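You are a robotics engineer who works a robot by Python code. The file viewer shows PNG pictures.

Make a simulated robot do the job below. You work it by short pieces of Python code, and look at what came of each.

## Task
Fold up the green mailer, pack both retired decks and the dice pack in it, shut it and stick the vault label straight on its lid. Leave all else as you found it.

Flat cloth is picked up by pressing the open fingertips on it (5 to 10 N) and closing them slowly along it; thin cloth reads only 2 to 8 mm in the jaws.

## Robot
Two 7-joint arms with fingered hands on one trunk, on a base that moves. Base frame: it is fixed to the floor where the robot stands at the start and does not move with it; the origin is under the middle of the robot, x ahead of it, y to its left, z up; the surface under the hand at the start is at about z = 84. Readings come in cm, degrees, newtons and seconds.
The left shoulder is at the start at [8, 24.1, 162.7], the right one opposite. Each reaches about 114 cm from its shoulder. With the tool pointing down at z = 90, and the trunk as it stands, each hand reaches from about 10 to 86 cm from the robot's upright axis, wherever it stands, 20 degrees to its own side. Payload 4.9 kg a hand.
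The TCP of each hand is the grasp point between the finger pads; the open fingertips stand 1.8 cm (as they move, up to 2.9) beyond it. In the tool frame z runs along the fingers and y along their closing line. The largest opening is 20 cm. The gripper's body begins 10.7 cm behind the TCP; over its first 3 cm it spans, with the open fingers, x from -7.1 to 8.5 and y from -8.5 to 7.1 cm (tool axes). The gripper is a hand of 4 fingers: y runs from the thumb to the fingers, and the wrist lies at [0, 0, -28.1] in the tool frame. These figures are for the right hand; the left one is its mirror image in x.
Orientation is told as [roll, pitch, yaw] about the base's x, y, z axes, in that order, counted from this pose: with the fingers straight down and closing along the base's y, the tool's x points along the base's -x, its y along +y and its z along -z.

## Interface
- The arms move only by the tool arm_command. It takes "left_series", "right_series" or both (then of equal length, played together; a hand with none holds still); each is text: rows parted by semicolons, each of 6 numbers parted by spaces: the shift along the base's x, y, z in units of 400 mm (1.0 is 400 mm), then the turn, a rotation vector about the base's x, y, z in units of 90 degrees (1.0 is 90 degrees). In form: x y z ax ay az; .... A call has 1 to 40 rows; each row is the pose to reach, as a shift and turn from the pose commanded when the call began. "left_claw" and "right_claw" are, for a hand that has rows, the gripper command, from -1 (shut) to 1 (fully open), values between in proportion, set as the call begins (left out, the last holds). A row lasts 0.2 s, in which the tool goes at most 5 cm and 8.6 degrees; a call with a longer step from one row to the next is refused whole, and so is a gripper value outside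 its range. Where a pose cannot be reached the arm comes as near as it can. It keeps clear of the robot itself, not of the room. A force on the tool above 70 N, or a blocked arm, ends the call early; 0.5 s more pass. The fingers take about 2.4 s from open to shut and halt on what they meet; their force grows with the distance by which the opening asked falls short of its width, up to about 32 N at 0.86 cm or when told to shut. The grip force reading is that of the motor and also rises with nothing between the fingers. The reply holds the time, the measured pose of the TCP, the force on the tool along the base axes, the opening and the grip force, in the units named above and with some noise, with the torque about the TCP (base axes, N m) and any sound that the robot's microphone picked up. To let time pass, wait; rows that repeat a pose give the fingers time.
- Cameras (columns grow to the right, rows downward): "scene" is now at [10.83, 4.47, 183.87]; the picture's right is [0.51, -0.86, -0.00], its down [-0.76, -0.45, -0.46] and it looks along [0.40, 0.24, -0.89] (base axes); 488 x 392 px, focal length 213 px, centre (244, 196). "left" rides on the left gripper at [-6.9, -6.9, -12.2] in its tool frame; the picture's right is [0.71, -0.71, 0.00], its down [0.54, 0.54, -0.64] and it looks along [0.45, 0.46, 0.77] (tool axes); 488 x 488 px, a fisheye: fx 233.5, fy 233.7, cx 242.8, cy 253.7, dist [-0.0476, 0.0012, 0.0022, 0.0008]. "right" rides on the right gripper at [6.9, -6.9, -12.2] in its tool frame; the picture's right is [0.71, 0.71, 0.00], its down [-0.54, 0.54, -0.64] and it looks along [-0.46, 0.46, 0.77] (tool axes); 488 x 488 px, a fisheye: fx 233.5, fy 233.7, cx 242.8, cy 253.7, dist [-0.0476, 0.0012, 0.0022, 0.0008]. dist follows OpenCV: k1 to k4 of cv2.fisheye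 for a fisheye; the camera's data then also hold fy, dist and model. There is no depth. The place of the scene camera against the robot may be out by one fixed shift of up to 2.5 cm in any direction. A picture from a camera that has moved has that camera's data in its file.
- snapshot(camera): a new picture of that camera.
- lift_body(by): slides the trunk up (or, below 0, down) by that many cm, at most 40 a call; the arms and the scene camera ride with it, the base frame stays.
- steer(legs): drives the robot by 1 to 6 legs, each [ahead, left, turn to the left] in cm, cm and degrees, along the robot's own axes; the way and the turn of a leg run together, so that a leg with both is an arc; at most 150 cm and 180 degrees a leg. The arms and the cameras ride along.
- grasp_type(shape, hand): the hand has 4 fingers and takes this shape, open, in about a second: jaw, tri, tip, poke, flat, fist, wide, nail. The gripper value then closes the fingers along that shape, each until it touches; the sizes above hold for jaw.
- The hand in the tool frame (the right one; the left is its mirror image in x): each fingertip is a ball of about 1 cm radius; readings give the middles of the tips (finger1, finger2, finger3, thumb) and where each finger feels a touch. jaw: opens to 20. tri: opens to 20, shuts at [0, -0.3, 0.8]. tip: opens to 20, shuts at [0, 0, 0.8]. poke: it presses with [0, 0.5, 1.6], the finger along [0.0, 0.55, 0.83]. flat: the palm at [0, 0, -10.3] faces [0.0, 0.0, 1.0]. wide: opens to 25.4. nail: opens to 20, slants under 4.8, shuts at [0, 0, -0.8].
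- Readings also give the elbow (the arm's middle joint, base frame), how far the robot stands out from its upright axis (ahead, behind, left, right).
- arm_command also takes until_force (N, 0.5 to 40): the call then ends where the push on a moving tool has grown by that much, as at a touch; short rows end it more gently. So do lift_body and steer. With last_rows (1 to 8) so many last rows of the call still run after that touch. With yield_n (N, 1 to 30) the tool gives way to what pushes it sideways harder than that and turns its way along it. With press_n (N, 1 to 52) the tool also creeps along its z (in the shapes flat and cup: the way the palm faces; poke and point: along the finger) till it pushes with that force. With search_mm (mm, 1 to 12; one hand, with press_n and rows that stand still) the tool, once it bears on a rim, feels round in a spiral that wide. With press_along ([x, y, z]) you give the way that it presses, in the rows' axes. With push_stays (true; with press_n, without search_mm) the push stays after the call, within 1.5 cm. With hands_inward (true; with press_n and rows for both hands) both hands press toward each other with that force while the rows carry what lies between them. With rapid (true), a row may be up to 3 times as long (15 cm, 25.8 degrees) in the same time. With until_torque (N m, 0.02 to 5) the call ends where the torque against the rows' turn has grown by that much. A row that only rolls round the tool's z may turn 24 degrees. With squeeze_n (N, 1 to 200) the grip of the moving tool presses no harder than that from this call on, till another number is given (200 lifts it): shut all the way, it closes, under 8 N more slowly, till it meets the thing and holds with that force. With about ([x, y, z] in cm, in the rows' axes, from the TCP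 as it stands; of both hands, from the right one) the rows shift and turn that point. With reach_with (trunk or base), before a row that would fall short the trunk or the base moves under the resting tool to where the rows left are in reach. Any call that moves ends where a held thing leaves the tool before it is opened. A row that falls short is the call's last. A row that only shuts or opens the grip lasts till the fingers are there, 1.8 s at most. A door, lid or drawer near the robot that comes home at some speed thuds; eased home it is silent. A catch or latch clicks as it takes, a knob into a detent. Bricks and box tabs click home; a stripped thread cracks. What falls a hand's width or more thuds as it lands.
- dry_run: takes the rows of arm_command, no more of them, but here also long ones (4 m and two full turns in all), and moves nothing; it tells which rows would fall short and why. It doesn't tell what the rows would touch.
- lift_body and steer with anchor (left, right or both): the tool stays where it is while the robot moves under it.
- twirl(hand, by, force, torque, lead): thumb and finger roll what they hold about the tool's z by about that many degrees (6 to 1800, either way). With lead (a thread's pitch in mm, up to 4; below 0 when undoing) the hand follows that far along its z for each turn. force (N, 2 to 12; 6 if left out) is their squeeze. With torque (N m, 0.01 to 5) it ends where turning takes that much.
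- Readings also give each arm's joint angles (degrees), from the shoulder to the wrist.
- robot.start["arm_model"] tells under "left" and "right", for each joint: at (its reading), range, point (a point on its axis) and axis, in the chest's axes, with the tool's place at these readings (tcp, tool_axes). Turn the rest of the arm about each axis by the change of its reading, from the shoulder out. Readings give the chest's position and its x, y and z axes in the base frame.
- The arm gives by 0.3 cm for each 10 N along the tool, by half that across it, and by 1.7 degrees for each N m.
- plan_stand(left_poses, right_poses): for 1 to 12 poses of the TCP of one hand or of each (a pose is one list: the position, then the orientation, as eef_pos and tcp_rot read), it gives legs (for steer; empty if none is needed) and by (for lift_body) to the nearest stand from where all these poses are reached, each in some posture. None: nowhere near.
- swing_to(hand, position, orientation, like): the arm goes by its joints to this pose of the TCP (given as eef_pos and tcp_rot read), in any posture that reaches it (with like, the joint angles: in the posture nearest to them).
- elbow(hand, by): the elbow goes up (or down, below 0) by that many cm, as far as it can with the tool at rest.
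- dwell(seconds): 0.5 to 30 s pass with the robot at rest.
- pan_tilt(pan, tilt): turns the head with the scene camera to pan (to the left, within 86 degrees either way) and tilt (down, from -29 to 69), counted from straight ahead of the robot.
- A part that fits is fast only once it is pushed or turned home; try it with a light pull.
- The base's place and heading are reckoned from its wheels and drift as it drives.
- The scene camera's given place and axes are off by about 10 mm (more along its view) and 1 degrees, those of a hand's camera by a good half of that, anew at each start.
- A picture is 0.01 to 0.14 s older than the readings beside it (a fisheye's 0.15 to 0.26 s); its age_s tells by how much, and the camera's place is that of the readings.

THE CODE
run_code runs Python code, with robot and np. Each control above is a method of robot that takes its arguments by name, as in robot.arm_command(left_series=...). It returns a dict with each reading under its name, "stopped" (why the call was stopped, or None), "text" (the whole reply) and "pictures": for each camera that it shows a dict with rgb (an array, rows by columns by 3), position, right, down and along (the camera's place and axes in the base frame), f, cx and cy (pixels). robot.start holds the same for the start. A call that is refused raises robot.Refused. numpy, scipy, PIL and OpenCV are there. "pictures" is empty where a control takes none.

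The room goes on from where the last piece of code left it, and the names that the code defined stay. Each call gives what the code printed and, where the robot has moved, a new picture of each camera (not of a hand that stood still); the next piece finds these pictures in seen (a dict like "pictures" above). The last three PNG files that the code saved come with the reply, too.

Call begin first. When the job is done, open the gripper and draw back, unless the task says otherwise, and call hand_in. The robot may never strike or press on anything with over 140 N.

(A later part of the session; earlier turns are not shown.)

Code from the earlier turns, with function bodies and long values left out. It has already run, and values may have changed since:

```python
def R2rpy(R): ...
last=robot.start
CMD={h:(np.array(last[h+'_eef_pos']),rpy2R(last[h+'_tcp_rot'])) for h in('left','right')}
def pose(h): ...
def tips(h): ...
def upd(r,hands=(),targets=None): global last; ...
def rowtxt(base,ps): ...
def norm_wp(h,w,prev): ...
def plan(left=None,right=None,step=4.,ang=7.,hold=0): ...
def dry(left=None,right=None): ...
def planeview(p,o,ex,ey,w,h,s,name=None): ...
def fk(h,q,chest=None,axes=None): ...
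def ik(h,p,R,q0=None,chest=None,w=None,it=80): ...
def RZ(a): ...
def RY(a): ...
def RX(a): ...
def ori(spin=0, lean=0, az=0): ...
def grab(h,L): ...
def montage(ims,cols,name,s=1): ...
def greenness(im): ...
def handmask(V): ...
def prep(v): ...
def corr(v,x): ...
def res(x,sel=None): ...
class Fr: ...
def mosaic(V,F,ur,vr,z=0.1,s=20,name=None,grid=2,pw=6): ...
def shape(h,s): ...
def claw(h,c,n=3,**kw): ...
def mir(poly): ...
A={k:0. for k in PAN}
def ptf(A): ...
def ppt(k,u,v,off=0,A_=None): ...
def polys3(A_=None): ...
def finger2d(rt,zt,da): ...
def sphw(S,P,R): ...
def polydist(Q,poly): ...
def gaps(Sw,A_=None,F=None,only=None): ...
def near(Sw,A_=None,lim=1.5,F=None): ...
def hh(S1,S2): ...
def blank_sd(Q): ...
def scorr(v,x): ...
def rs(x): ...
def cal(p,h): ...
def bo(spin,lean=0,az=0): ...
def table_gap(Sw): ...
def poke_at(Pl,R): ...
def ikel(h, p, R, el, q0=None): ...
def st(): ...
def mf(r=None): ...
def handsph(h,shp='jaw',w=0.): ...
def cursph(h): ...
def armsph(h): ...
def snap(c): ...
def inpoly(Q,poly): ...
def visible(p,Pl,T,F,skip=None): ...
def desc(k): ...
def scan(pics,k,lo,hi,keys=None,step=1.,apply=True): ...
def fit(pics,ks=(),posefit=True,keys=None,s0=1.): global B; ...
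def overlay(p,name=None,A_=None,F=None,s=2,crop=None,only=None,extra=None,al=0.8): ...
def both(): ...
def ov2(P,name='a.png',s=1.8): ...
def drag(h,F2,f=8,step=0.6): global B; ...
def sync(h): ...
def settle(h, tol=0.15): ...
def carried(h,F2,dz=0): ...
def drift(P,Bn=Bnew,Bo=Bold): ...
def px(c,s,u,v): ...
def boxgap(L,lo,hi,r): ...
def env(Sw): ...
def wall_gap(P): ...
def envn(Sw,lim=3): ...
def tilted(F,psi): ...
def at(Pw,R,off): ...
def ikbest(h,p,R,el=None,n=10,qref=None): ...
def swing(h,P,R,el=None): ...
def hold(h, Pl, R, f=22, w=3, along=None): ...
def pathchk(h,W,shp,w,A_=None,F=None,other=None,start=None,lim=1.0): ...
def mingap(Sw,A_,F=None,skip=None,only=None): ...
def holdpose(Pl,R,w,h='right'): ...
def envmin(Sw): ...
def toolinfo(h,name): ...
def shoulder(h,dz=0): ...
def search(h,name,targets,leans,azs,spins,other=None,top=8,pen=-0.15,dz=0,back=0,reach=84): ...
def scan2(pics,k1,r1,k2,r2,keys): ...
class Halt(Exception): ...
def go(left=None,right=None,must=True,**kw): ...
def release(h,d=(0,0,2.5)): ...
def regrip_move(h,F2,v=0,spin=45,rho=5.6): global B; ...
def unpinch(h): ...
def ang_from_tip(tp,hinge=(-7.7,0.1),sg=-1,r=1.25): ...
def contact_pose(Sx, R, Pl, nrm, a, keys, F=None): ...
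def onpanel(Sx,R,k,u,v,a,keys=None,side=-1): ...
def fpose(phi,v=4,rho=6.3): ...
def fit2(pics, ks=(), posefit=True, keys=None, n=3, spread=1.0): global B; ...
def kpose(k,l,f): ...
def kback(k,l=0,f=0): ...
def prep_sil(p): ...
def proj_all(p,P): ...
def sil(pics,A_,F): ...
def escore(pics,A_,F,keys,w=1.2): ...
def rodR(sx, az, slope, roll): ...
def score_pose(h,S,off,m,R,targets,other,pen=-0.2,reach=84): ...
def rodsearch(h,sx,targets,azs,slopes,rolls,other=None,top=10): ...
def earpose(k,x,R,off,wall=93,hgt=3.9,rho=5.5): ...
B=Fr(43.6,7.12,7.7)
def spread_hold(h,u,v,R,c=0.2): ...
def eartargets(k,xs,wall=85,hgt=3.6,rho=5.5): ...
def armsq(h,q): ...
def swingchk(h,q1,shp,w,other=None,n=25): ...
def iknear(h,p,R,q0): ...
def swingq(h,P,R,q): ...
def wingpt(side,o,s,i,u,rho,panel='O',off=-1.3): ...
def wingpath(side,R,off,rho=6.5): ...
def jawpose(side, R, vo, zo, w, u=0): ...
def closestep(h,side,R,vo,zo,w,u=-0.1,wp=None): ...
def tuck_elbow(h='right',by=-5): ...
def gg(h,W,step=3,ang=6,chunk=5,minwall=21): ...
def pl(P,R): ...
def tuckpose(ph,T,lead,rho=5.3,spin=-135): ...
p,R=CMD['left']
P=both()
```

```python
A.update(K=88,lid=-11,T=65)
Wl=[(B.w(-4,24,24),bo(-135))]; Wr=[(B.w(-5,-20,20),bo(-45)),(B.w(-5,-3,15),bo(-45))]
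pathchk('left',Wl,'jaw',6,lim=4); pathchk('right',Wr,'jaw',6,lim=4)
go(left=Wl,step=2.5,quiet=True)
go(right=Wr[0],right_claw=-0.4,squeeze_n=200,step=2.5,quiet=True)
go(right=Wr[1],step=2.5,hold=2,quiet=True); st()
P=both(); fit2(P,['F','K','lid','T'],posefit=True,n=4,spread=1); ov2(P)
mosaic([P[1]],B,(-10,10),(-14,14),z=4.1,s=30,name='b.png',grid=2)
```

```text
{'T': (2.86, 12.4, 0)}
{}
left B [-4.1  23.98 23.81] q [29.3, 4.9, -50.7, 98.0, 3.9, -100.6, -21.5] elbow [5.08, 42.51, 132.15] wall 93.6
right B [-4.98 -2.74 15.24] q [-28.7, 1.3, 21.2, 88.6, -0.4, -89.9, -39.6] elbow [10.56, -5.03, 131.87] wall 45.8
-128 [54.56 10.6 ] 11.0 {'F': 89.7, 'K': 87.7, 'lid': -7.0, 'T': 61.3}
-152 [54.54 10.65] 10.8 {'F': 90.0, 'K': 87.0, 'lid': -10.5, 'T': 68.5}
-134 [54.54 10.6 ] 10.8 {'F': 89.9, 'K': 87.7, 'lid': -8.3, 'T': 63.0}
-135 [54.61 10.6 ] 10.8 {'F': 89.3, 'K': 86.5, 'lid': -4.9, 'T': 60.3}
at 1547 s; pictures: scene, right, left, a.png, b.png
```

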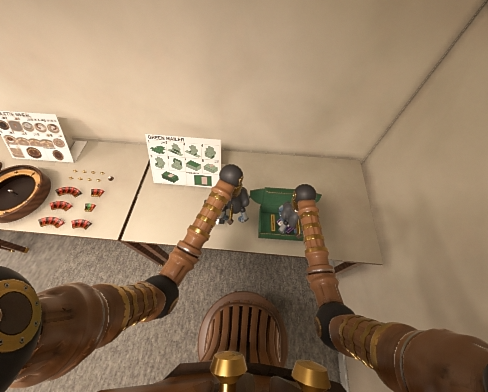

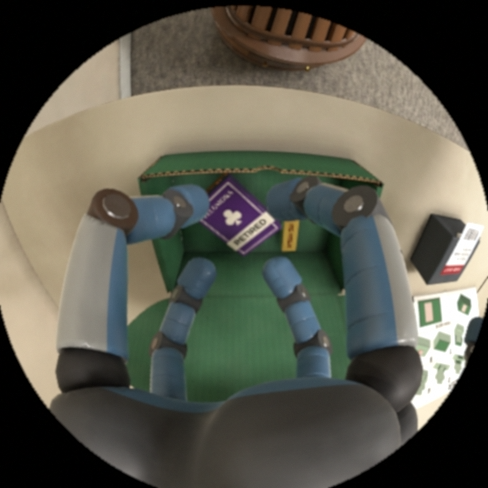

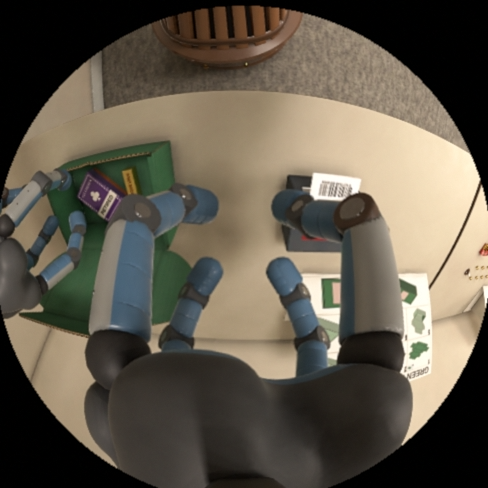

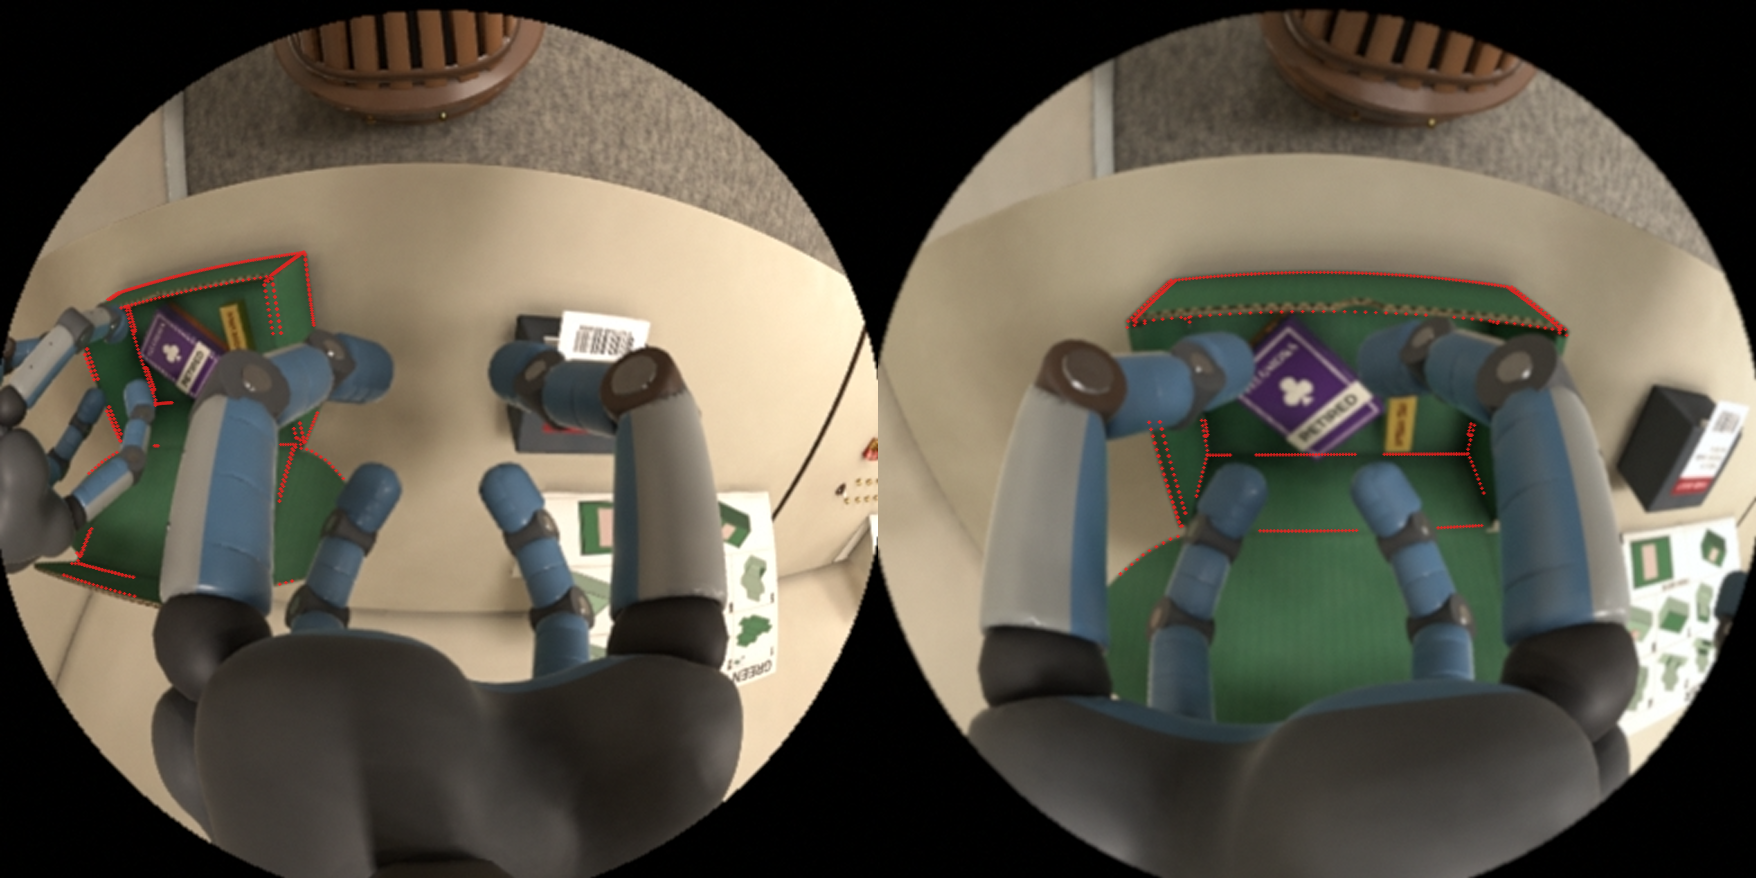

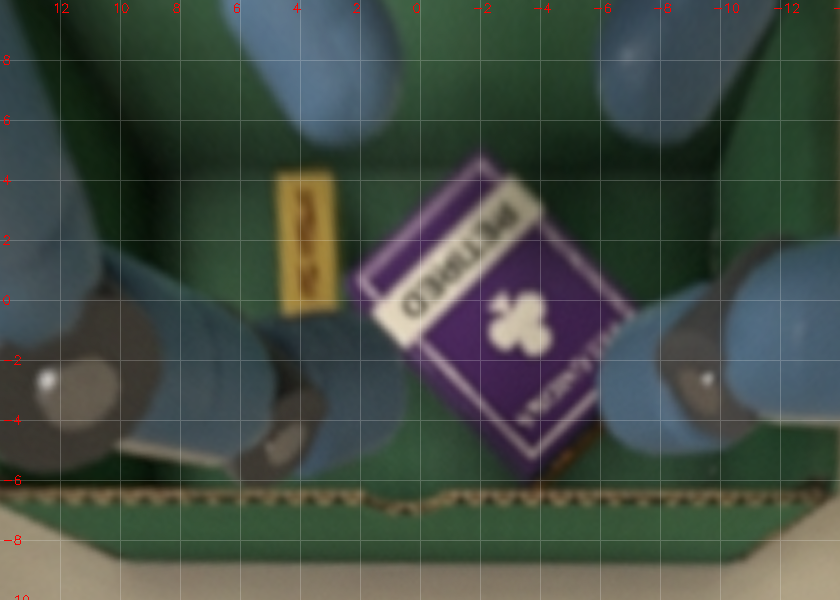

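```python
A.update(K=87.7,lid=-8.5,T=63)
RhR=bo(-45)
claw('right',-0.75,n=5)
W=[(B.w(-3.0,-2.9,12.5),RhR),(B.w(-1.5,-2.9,9.5),RhR),(B.w(-0.7,-2.9,6.7),RhR)]
pathchk('right',W,'jaw',2.5,lim=2.5)
r=go(right=W,step=0.8,until_force=3,quiet=True); settle('right')
go(right=(None,None),hold=10,press_n=15,press_along=[0,0,-1],push_stays=True,quiet=True); print(mf(),B.l(tips('right')).round(1).tolist())
shape('left','tip'); claw('left',-0.8,n=16,squeeze_n=200); print(last['left_fingertips'])
offr=np.array(last['left_fingertips'][0]); offp=np.array(last['left_fingertips'][2])
SRh=np.r_[cursph('right'),armsph('right')]
def flappt(side,x,lid,s=8.0,rho=5.8,off=-1.3):
    a=dict(A,lid=lid,**{'D'+side:x}); sv=1 if side=='L' else -1
    return ppt('D'+side,15.8+s,sv*(10.65+rho),off,a),a
T=[]
for x,l in ((-8,-28),(20,-22),(50,-20),(90,-24),(115,-28),(130,-30)):
    p,a=flappt('L',x,l); T.append((p,a,['DL'])); print(x,p.round(1))
for sx in (-1,1):
    for o in rodsearch('left',sx,T,range(-130,-60,10),range(10,60,10),range(-90,91,30),other=SRh,top=6): print(sx,o)
```

```text
{'F': (2.27, 1.4, 2), 'T': (2.35, 50.0, 1)}
{'left': [0.07, -0.12, 0.17], 'right': [-1.5, -1.12, 11.32]} [[-2.1, -1.3, 4.8], [1.0, -1.3, 4.8], [1.0, -4.3, 4.8], [-2.1, -4.3, 4.7]]
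[[-14.3, 0.0, -0.94], [0.0, 1.87, 0.83], [14.66, 0.04, -1.35], [-0.02, -1.96, 0.79]]
-8 [13.9 16.2 14. ]
20 [10.6 16.5 15.8]
50 [ 7.7 15.4 17. ]
90 [ 6.4 12.  17.9]
115 [ 7.   9.4 18. ]
130 [ 7.8  7.9 17.8]
-1 (-0.6, -80, 20, 30, 'fing', 83, 36)
-1 (-0.6, -80, 20, 60, 'fing', 83, 55)
-1 (-0.7, -110, 50, 60, 'fing', 82, 38)
-1 (-0.7, -90, 40, 0, 'fing', 83, 7)
-1 (-0.7, -90, 40, 30, 'fing', 81, 22)
-1 (-0.7, -90, 40, 90, 'fing', 81, 61)
1 (-0.6, -80, 20, 30, 'fing', 83, 36)
1 (-0.6, -80, 20, 60, 'fing', 83, 55)
1 (-0.7, -110, 50, 60, 'fing', 82, 38)
1 (-0.7, -90, 40, 0, 'fing', 83, 7)
1 (-0.7, -90, 40, 30, 'fing', 81, 22)
1 (-0.7, -90, 40, 90, 'fing', 81, 61)
at 1565 s; pictures: scene, right, left
```

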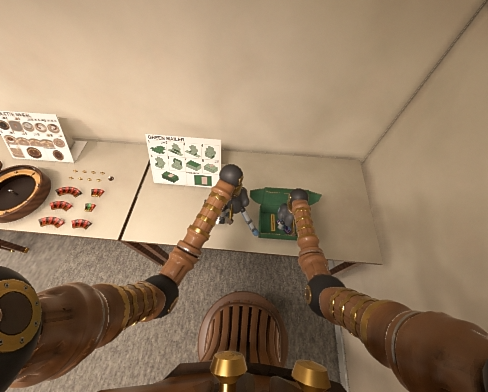

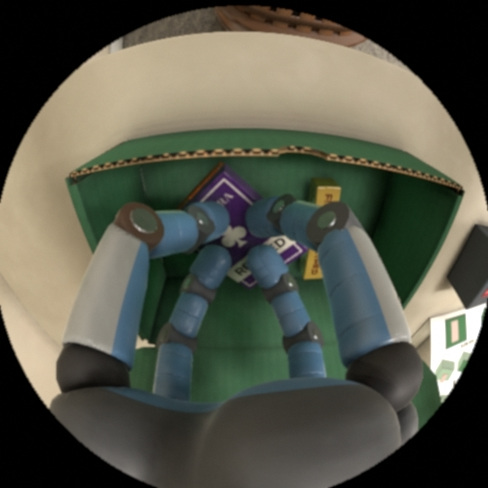

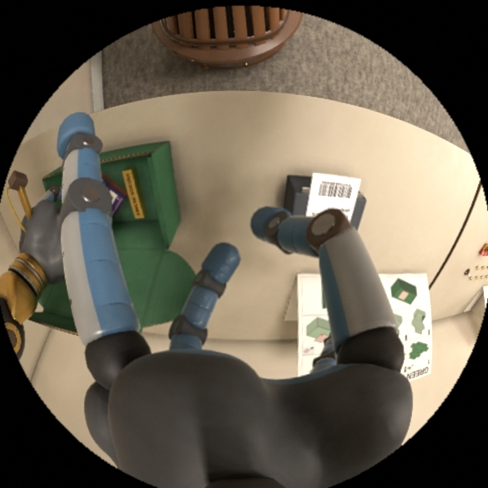

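```python
S2=handsph('left','tip',2); sh=shoulder('left')
for az,sl,ro in ((-100,40,-30),(-110,40,-30),(-100,30,-30),(-100,50,-40)):
    R=rodR(-1,az,sl,ro); print('--',az,sl,ro)
    for p,a,_ in T:
        t=at(B.w(p),R,offr); S=sphw(S2,*t); print(a['DL'],{k:v[:2] for k,v in near(S,a,1.5).items()},envn(S,3),round(hh(S,SRh),1),int(np.linalg.norm(t[0]-R[:,2]*28.1-sh)))
```

```text
-- -100 40 -30
-8 {'DL': (-0.62, 21.9)} {'disp': (2.8, 12.9)} 15.3 89
20 {'DL': (-0.04, 22.9)} {} 14.2 85
50 {'DL': (-0.1, 22.9)} {} 12.1 82
90 {'DL': (-0.16, 22.9)} {} 8.3 81
115 {'DL': (-0.14, 22.9)} {} 6.3 82
130 {'DL': (-0.1, 22.9)} {} 5.5 83
-- -110 40 -30
-8 {'DL': (-0.37, 21.9)} {} 15.3 91
20 {'DL': (-0.07, 22.9)} {} 14.2 88
50 {'DL': (-0.14, 22.9)} {} 12.1 85
90 {'DL': (-0.18, 22.9)} {} 8.3 83
115 {'DL': (-0.15, 22.9)} {} 6.2 84
130 {'DL': (-0.11, 22.9)} {} 5.4 85
-- -100 30 -30
-8 {'DL': (-0.33, 22.2)} {'disp': (-0.7, 2.9)} 15.4 91
20 {'DL': (-0.02, 22.9)} {'disp': (1.1, 2.9)} 14.2 88
50 {'DL': (-0.06, 22.9)} {'disp': (2.2, 2.9)} 12.1 85
90 {'DL': (-0.11, 22.9)} {} 8.4 83
115 {'DL': (-0.09, 22.9)} {} 6.3 84
130 {'DL': (-0.06, 22.9)} {} 5.5 85
-- -100 50 -40
-8 {'DL': (-0.89, 21.7)} {} 15.3 88
20 {'DL': (0.01, 22.9)} {} 14.2 85
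50 {'DL': (-0.09, 22.9)} {} 12.1 82
90 {'DL': (-0.19, 22.9)} {} 8.3 81
115 {'DL': (-0.19, 22.9)} {} 6.3 82
130 {'DL': (-0.17, 22.9)} {} 5.5 83
at 1565 s; pictures: none, as the robot has not moved
```

```python
release('right',(0,0,0.8))
r=robot.lift_body(by=-13,anchor='both'); upd(r,['left','right']); print(r['stopped'],last['chest position'])
go(right=(B.w(-0.7,-2.9,6.2),RhR),step=0.5,quiet=True); settle('right')
go(right=(None,None),hold=10,press_n=16,press_along=[0,0,-1],push_stays=True,quiet=True); print(mf(),B.l(tips('right')).round(1).tolist())
SRh=np.r_[cursph('right'),armsph('right')]
Rk=rodR(-1,-65,35,-20)
def lidpt(l,s,v,off):
    a=dict(A,lid=l); return ppt('lid',15.8+s,v,off,a),a
WL=[]
for l in (5,-8,-20,-32,-44,-52):
    p,a=lidpt(l,9,9.3,1.3); t=at(B.w(p),Rk,offr); S=sphw(S2,*t); WL.append(t); print(l,p.round(1),{k:v[:2] for k,v in near(S,a,1.5).items()},envn(S,3),round(hh(S,SRh),1))
pre=at(B.w(0,16,19),Rk,offr)
pathchk('left',[pre,WL[0]],'tip',2,other=SRh,lim=4)
print(robot.dry_run(left_series=rowtxt(CMD['left'],[pre]+WL))['text'].split('\n')[0])
```

```text
None [-5.42, 15.86, 163.45]
{'left': [0.09, 0.01, -0.14], 'right': [-1.35, -0.3, 13.77]} [[-2.0, -1.1, 4.8], [1.1, -1.1, 4.8], [1.2, -4.1, 4.8], [-2.0, -4.2, 4.8]]
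5 [ 6.3  9.3 17.1] {'lid': (-0.18, 22.9), 'DL': (0.32, 22.7)} {} 5.9
-8 [ 8.4  9.3 17.3] {'lid': (-0.1, 22.9), 'DL': (0.46, 22.7)} {} 6.9
-20 [10.2  9.3 17. ] {'lid': (-0.02, 22.9), 'DL': (0.57, 22.7)} {} 8.0
-32 [12.   9.3 16.4] {'lid': (0.05, 22.9), 'DL': (0.65, 22.9)} {'disp': (2.9, 2.9)} 9.2
-44 [13.6  9.3 15.4] {'lid': (0.13, 22.9), 'DL': (0.7, 22.9)} {'disp': (1.7, 2.9)} 10.3
-52 [14.6  9.3 14.5] {'lid': (0.17, 22.9), 'DL': (0.74, 22.9)} {'disp': (0.8, 2.9)} 10.9
{'lid': (1.97, 22.9, 1), 'DL': (2.26, 22.9, 1)}
every row is in reach
at 1577 s; pictures: scene
```

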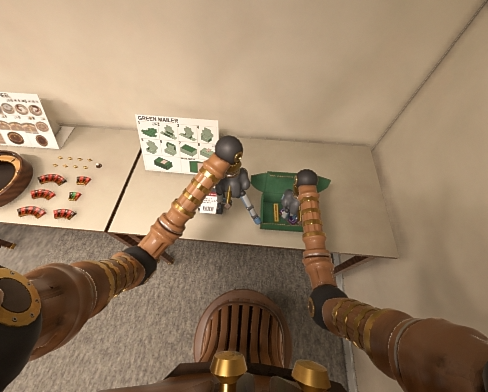

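```python
Rk=rodR(-1,-65,48,-20); WL=[]
for l in (5,-8,-20,-32,-44,-52):
    p,a=lidpt(l,9,9.3,1.3); t=at(B.w(p),Rk,offr); S=sphw(S2,*t); WL.append(t); print(l,{k:v[:2] for k,v in near(S,a,1.5).items()},envn(S,5),round(hh(S,SRh),1))
pre=at(B.w(0,16,19),Rk,offr)
pathchk('left',[pre,WL[0]],'tip',2,other=SRh,lim=4)
go(left=[pre,WL[0]],step=2,quiet=True); st()
r=go(left=WL[1:],step=0.7,until_force=5,hold=2,quiet=True); print(mf())
go(left=[WL[3],WL[1],at(B.w(3,17,20),Rk,offr)],step=1.5,quiet=True)
A['lid']=-30
P=both(); S_=snap('scene'); fit2(P[:1],['lid'],posefit=False,n=3,spread=3); ov2(P); overlay(S_,'b.png',s=5,crop=(210,140,370,260))
```

```text
5 {'lid': (-0.2, 22.9), 'DL': (0.29, 22.4), 'T': (1.16, 20.9)} {} 5.9
-8 {'lid': (-0.14, 22.9), 'DL': (0.49, 22.7)} {} 6.9
-20 {'lid': (-0.07, 22.9), 'DL': (0.62, 22.7)} {} 7.9
-32 {'lid': (0.01, 22.9), 'DL': (0.67, 22.9)} {} 8.5
-44 {'lid': (0.08, 22.9), 'DL': (0.72, 22.9)} {} 9.4
-52 {'lid': (0.13, 22.9), 'DL': (0.75, 22.9)} {} 10.0
{'lid': (1.93, 22.9, 1), 'DL': (2.25, 22.9, 1), 'T': (2.64, 20.9, 1)}
left B [-2.85 20.31 16.95] q [34.4, 26.2, -69.8, 92.9, 38.1, -106.1, 83.2] elbow [16.16, 52.47, 123.89] wall 101.4
right B [-0.3  -2.66  5.67] q [-26.6, 6.9, 21.5, 87.0, -2.6, -93.3, -41.5] elbow [14.07, -2.36, 119.57] wall 47.8
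{'left': [-1.12, -0.84, 1.38], 'right': [-0.28, 1.1, 15.57]}
-3 [54.56 10.6 ] 11.0 {'lid': -30.0}
-3 [54.56 10.6 ] 11.0 {'lid': -28.5}
-2 [54.56 10.6 ] 11.0 {'lid': -25.2}
at 1589 s; pictures: scene, left, a.png, b.png
```

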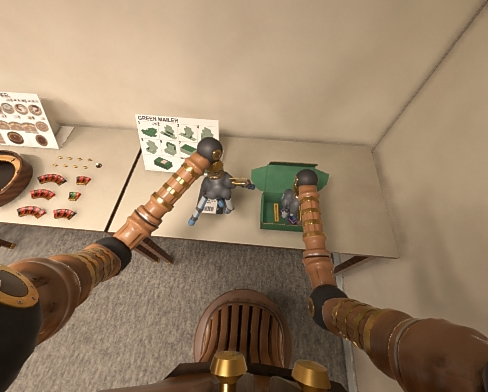

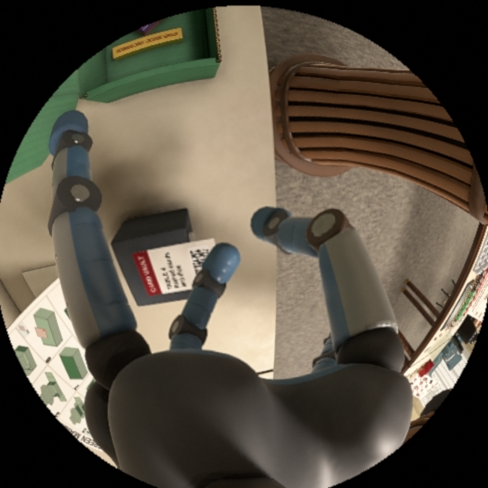

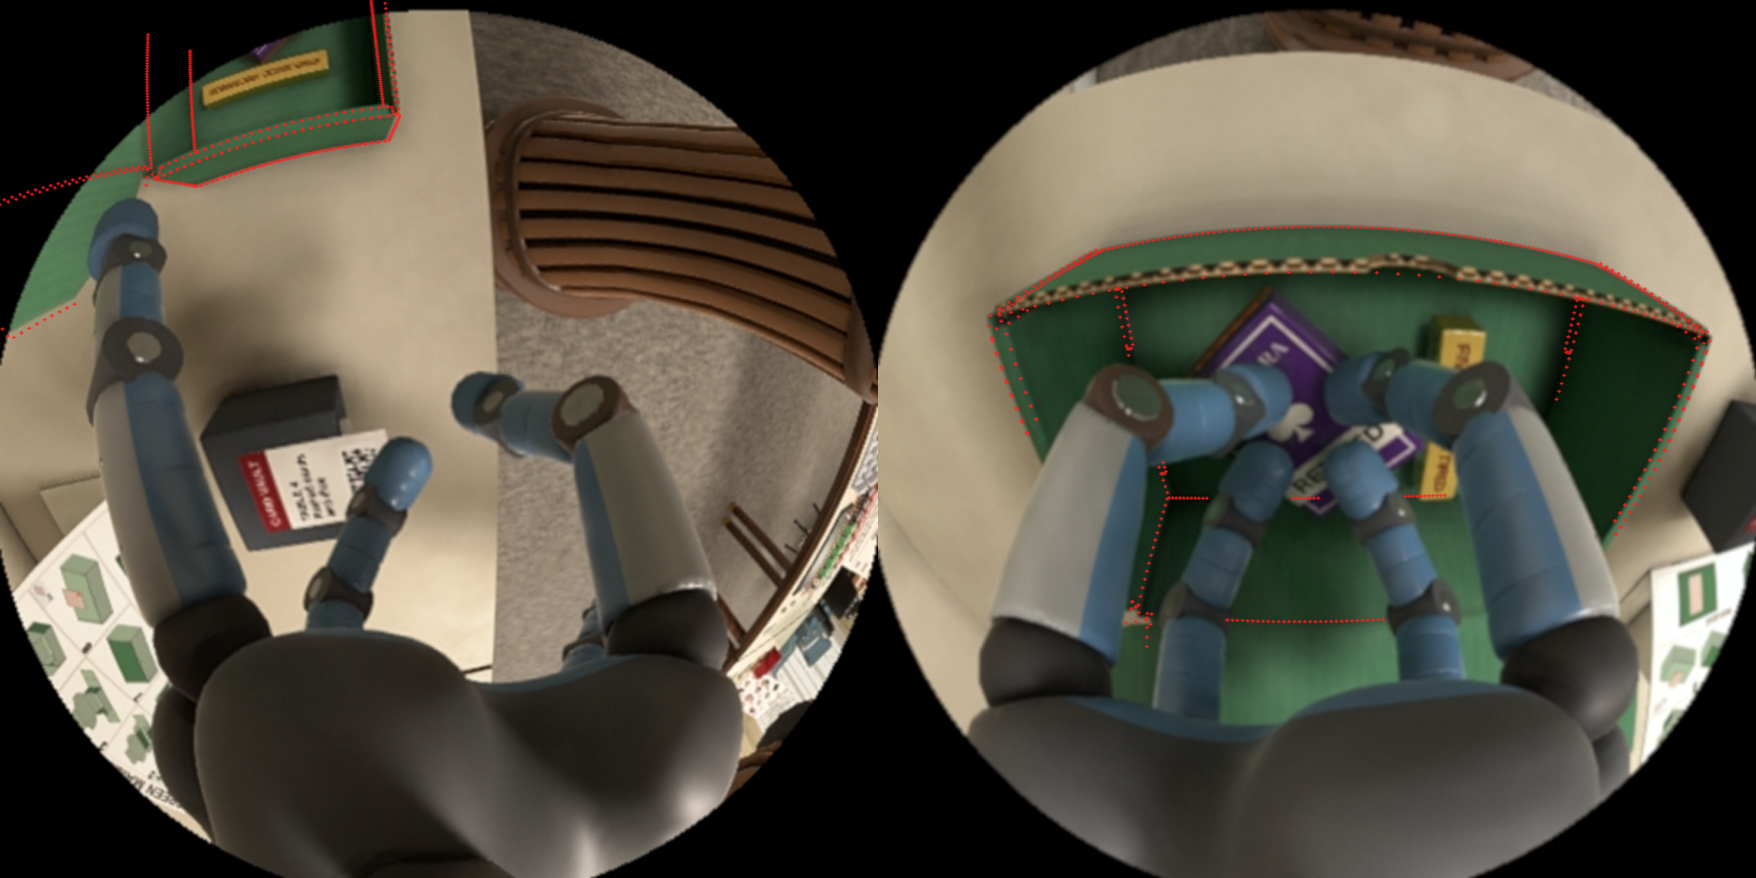

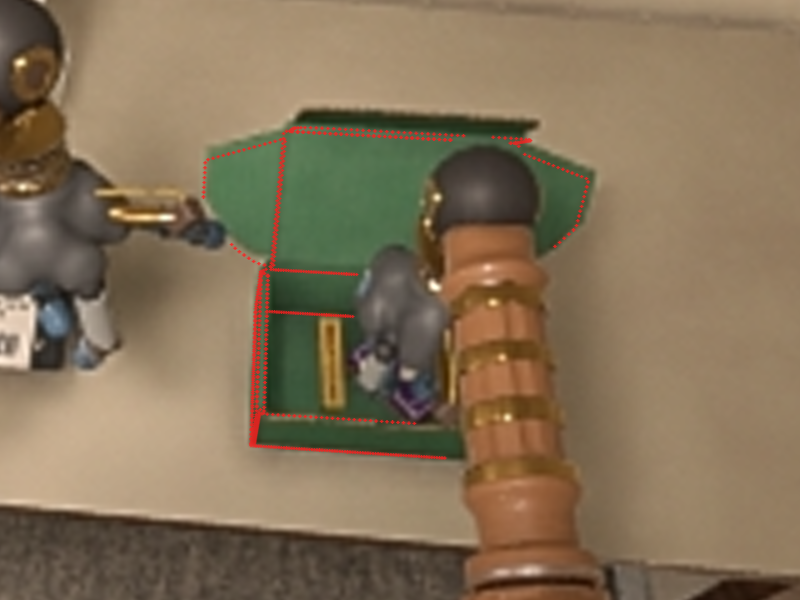

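```python
A['lid']=-35
scan([S_],'lid',-50,-20,keys=['DL','DR','lid'],apply=False); 
Rf=rodR(-1,-97,46,-25)
FP=[(-25,-36),(-8,-34),(5,-29),(20,-25),(35,-23),(50,-22),(65,-23),(80,-25),(95,-28),(108,-31),(120,-33),(130,-34)]
WF=[]
for x,l in FP:
    p,a=flappt('L',x,l,s=7.8,rho=5.9); t=at(B.w(p),Rf,offr); S=sphw(S2,*t); WF.append(t); print(x,p.round(1),{k:v[:2] for k,v in near(S,a,1.5).items()},envn(S,5),round(hh(S,SRh),1))
p0=B.l(WF[0][0]+Rf@offr)
pre=[at(B.w(6,21.5,20),Rf,offr),at(B.w(p0[0],21.5,p0[2]+1),Rf,offr)]
pathchk('left',pre+[WF[0]],'tip',2,other=SRh,lim=5)
print(robot.dry_run(left_series=rowtxt(CMD['left'],pre+WF))['text'].split('\n')[0])
```

```text
lid [(-29.0, -28)]
-25 [15.7 15.4 12. ] {'DL': (-1.12, 22.2)} {'disp': (3.1, 32.9)} 15.5
-8 [14.3 16.3 13.2] {'DL': (-1.03, 21.9)} {'disp': (3.5, 12.9)} 15.4
5 [12.7 16.6 14.5] {'DL': (-0.45, 21.9)} {'disp': (3.8, 12.9)} 15.0
20 [10.9 16.6 15.5] {'DL': (-0.08, 22.9)} {'disp': (4.6, 12.9)} 14.2
35 [ 9.3 16.2 16.2] {'DL': (-0.11, 22.9)} {} 13.3
50 [ 7.9 15.4 16.8] {'DL': (-0.14, 22.9)} {} 12.1
65 [ 7.  14.3 17.3] {'DL': (-0.17, 22.9)} {} 10.7
80 [ 6.6 13.  17.7] {'DL': (-0.19, 22.9)} {} 9.3
95 [ 6.8 11.4 18. ] {'DL': (-0.18, 22.9)} {} 7.9
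108 [ 7.3 10.1 18. ] {'DL': (-0.16, 22.9)} {} 6.8
120 [ 7.8  8.8 17.9] {'DL': (-0.13, 22.9)} {} 6.0
130 [ 8.3  7.9 17.7] {'DL': (-0.1, 22.9)} {} 5.6
{'lid': (4.48, 22.9, 2), 'DL': (0.77, 21.2, 2), 'disp': (2.7, 32.9, 2), 'card': (4.3, 10.9, 2)}
every row is in reach
at 1589 s; pictures: scene
```

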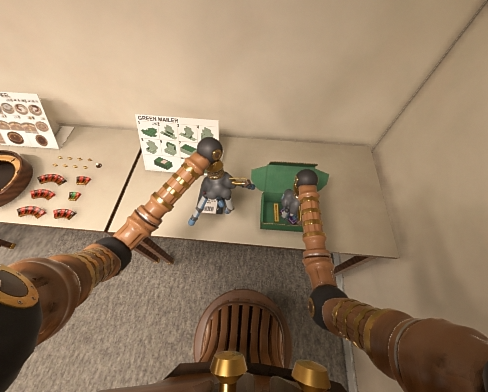

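```python
A['lid']=-30
FP=[(-25,-32),(-8,-30),(5,-26),(20,-22),(35,-20),(50,-19),(65,-20),(80,-22),(95,-25),(108,-28),(120,-30),(130,-31)]
WF=[at(B.w(flappt('L',x,l,s=7.8,rho=5.9)[0]),Rf,offr) for x,l in FP]
p0=B.l(WF[0][0]+Rf@offr)
pre=[at(B.w(6,21.5,20),Rf,offr),at(B.w(p0[0],21.5,p0[2]+1.5),Rf,offr)]
pathchk('left',pre+[WF[0]],'tip',2,other=SRh,lim=5)
go(left=pre[0],step=2,quiet=True)
r=go(left=[pre[1],WF[0]],step=1.2,until_force=3,quiet=True); print(last['left_ft_force'],last['left_fingertips'][0])
if not r['stopped']:
    r=go(left=WF[1:7],step=0.7,until_force=5,hold=2,quiet=True); print(mf(),last['left_fingertips'][0]); st()
A.update(DL=62,lid=-20)
P=both(); S_=snap('scene'); ov2(P); overlay(S_,'b.png',s=5,crop=(210,140,370,260))
```

```text
{'lid': (4.58, 22.9, 2), 'DL': (1.3, 21.2, 2), 'disp': (3.3, 32.9, 2)}
[-0.9, 1.0, 0.4] [-14.58, 0.05, -1.32]
{'left': [1.58, 3.79, -0.67], 'right': [0.39, -1.37, 16.04]} [-14.43, 0.06, -1.13]
left B [ 3.67 28.31 16.6 ] q [35.9, 47.8, -85.8, 78.9, 61.1, -96.3, 57.4] elbow [24.48, 61.53, 133.66] wall 108.9
right B [-0.48 -2.58  5.71] q [-26.5, 6.8, 21.4, 87.2, -2.7, -93.5, -41.5] elbow [14.2, -2.77, 119.42] wall 47.4
at 1604 s; pictures: scene, left, a.png, b.png
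```

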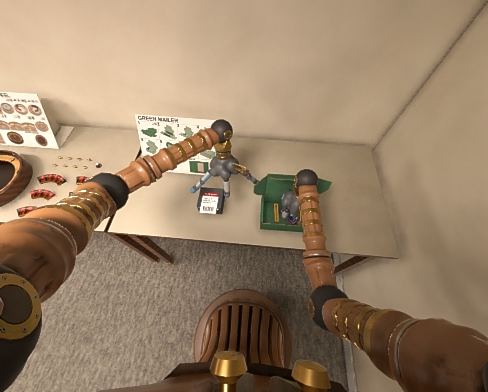

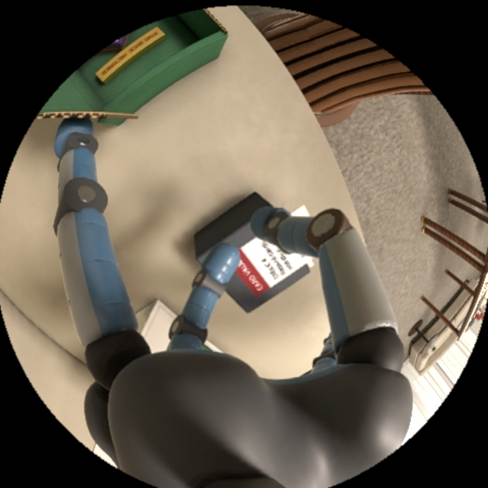

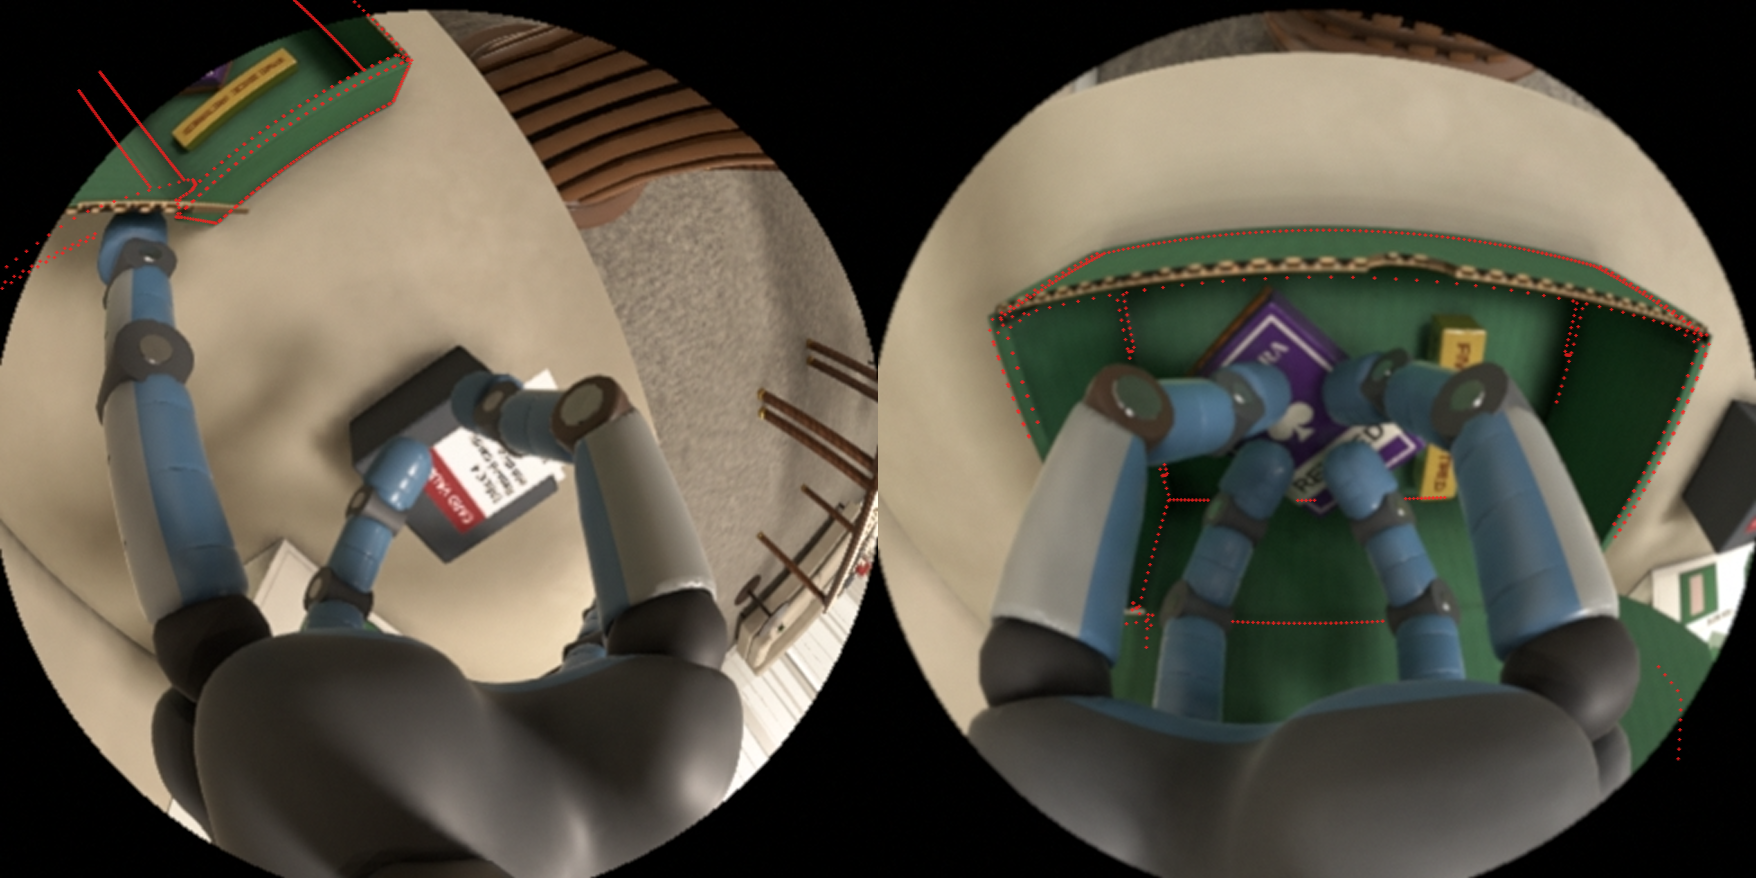

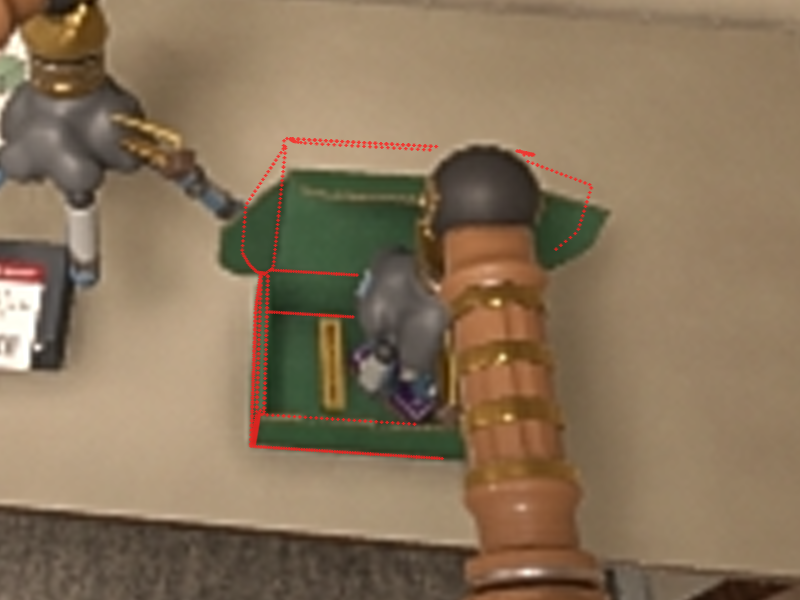

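```python
A.update(lid=-2,DL=35)
fit2([P[0],S_],['lid','DL','T'],posefit=False,keys=['DL','DR','lid','T'],n=5,spread=2)
print(near(cursph('left'),lim=2),near(cursph('right'),lim=2))
montage([overlay(P[0],s=1.8)],1,'a.png'); overlay(S_,'b.png',s=5,crop=(210,140,370,260))
```

```text
-222 [54.56 10.6 ] 11.0 {'lid': 0.3, 'DL': 36.4, 'T': 51.6}
-222 [54.56 10.6 ] 11.0 {'lid': 0.1, 'DL': 37.0, 'T': 52.6}
-222 [54.56 10.6 ] 11.0 {'lid': 0.2, 'DL': 36.9, 'T': 51.8}
-227 [54.56 10.6 ] 11.0 {'lid': 0.4, 'DL': 43.7, 'T': 51.7}
-222 [54.56 10.6 ] 11.0 {'lid': 0.6, 'DL': 36.4, 'T': 51.0}
{'DL': (-0.2, 22.9, [24.9, 14.2, -1.0])} {'T': (-0.29, 51.0, [41.2, -2.5, 1.8])}
at 1604 s; pictures: a.png, b.png
```

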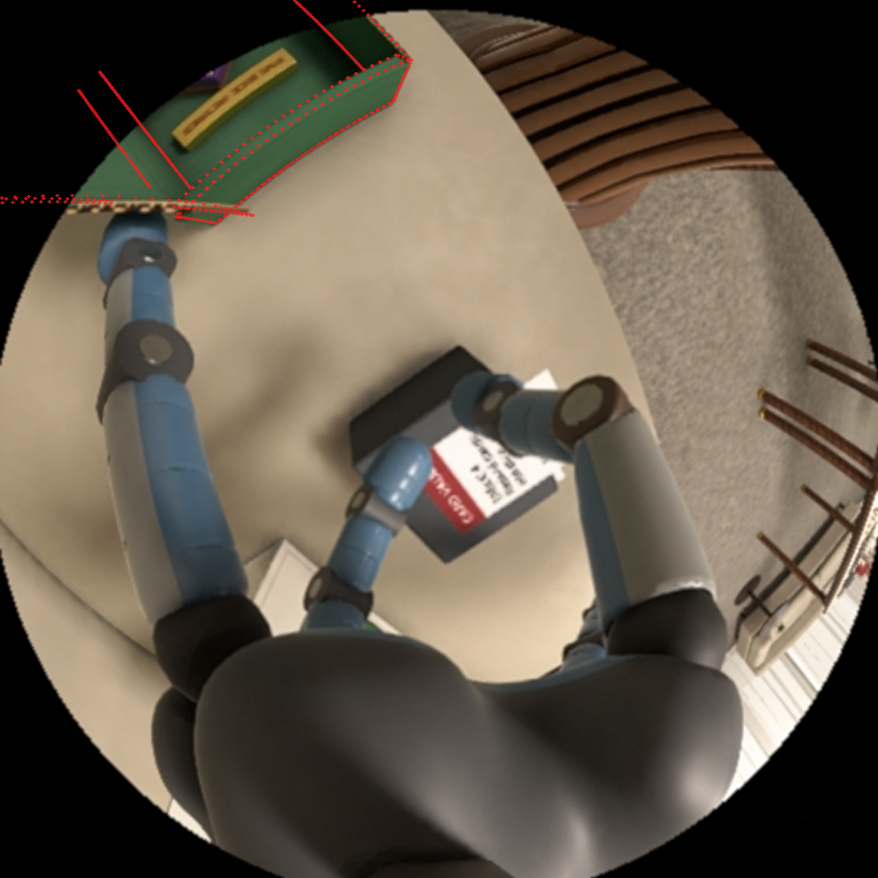

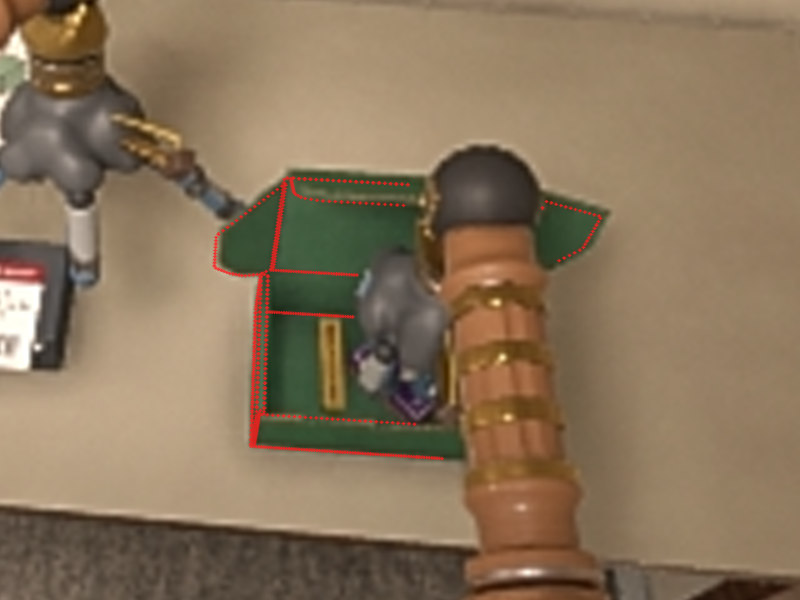

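```python
A.update(lid=-2,DL=40,T=56)
FP=[(40,-2,4.6),(48,-2,5.5),(60,-3,5.6),(72,-5,5.5),(84,-8,5.4),(94,-11,5.3)]
WF=[]
for x,l,rho in FP:
    p,a=flappt('L',x,l,s=8.0,rho=rho); t=at(B.w(p),Rf,offr); S=sphw(S2,*t); WF.append(t); print(x,p.round(1),{k:v[:2] for k,v in near(S,a,1.5).items()},round(hh(S,SRh),1))
r=go(left=WF,step=0.6,until_force=5,hold=2,quiet=True); print(mf(),last['left_fingertips'][0])
A.update(DL=92,lid=-10)
P=both(); S_=snap('scene'); fit2([P[0],S_],['lid','DL','T'],posefit=False,keys=['DL','DR','lid','T'],n=4,spread=2); print(near(cursph('left'),lim=2))
ov2(P); overlay(S_,'b.png',s=5,crop=(210,140,370,260))
```

```text
40 [ 6.7 15.  16.3] {'DL': (-0.04, 22.9)} 11.4
48 [ 5.4 15.3 16.4] {'DL': (-0.07, 22.9)} 11.3
60 [ 4.6 14.6 16.5] {'DL': (-0.11, 22.9)} 10.4
72 [ 4.3 13.6 16.7] {'DL': (-0.15, 22.9)} 9.4
84 [ 4.3 12.5 17. ] {'DL': (-0.18, 22.9)} 8.3
94 [ 4.6 11.6 17.2] {'DL': (-0.19, 22.9)} 7.4
{'left': [0.0, 1.77, -0.46], 'right': [0.98, -0.6, 16.02]} [-14.32, 0.02, -1.11]
-274 [54.56 10.6 ] 11.0 {'lid': -5.0, 'DL': 90.4, 'T': 60.4}
-265 [54.56 10.6 ] 11.0 {'lid': -5.5, 'DL': 93.1, 'T': 50.1}
-267 [54.56 10.6 ] 11.0 {'lid': -4.8, 'DL': 90.9, 'T': 47.7}
-269 [54.56 10.6 ] 11.0 {'lid': -5.2, 'DL': 91.8, 'T': 43.3}
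{'DL': (-0.36, 22.9, [24.6, 15.0, -0.8])}
at 1607 s; pictures: scene, left, a.png, b.png
```

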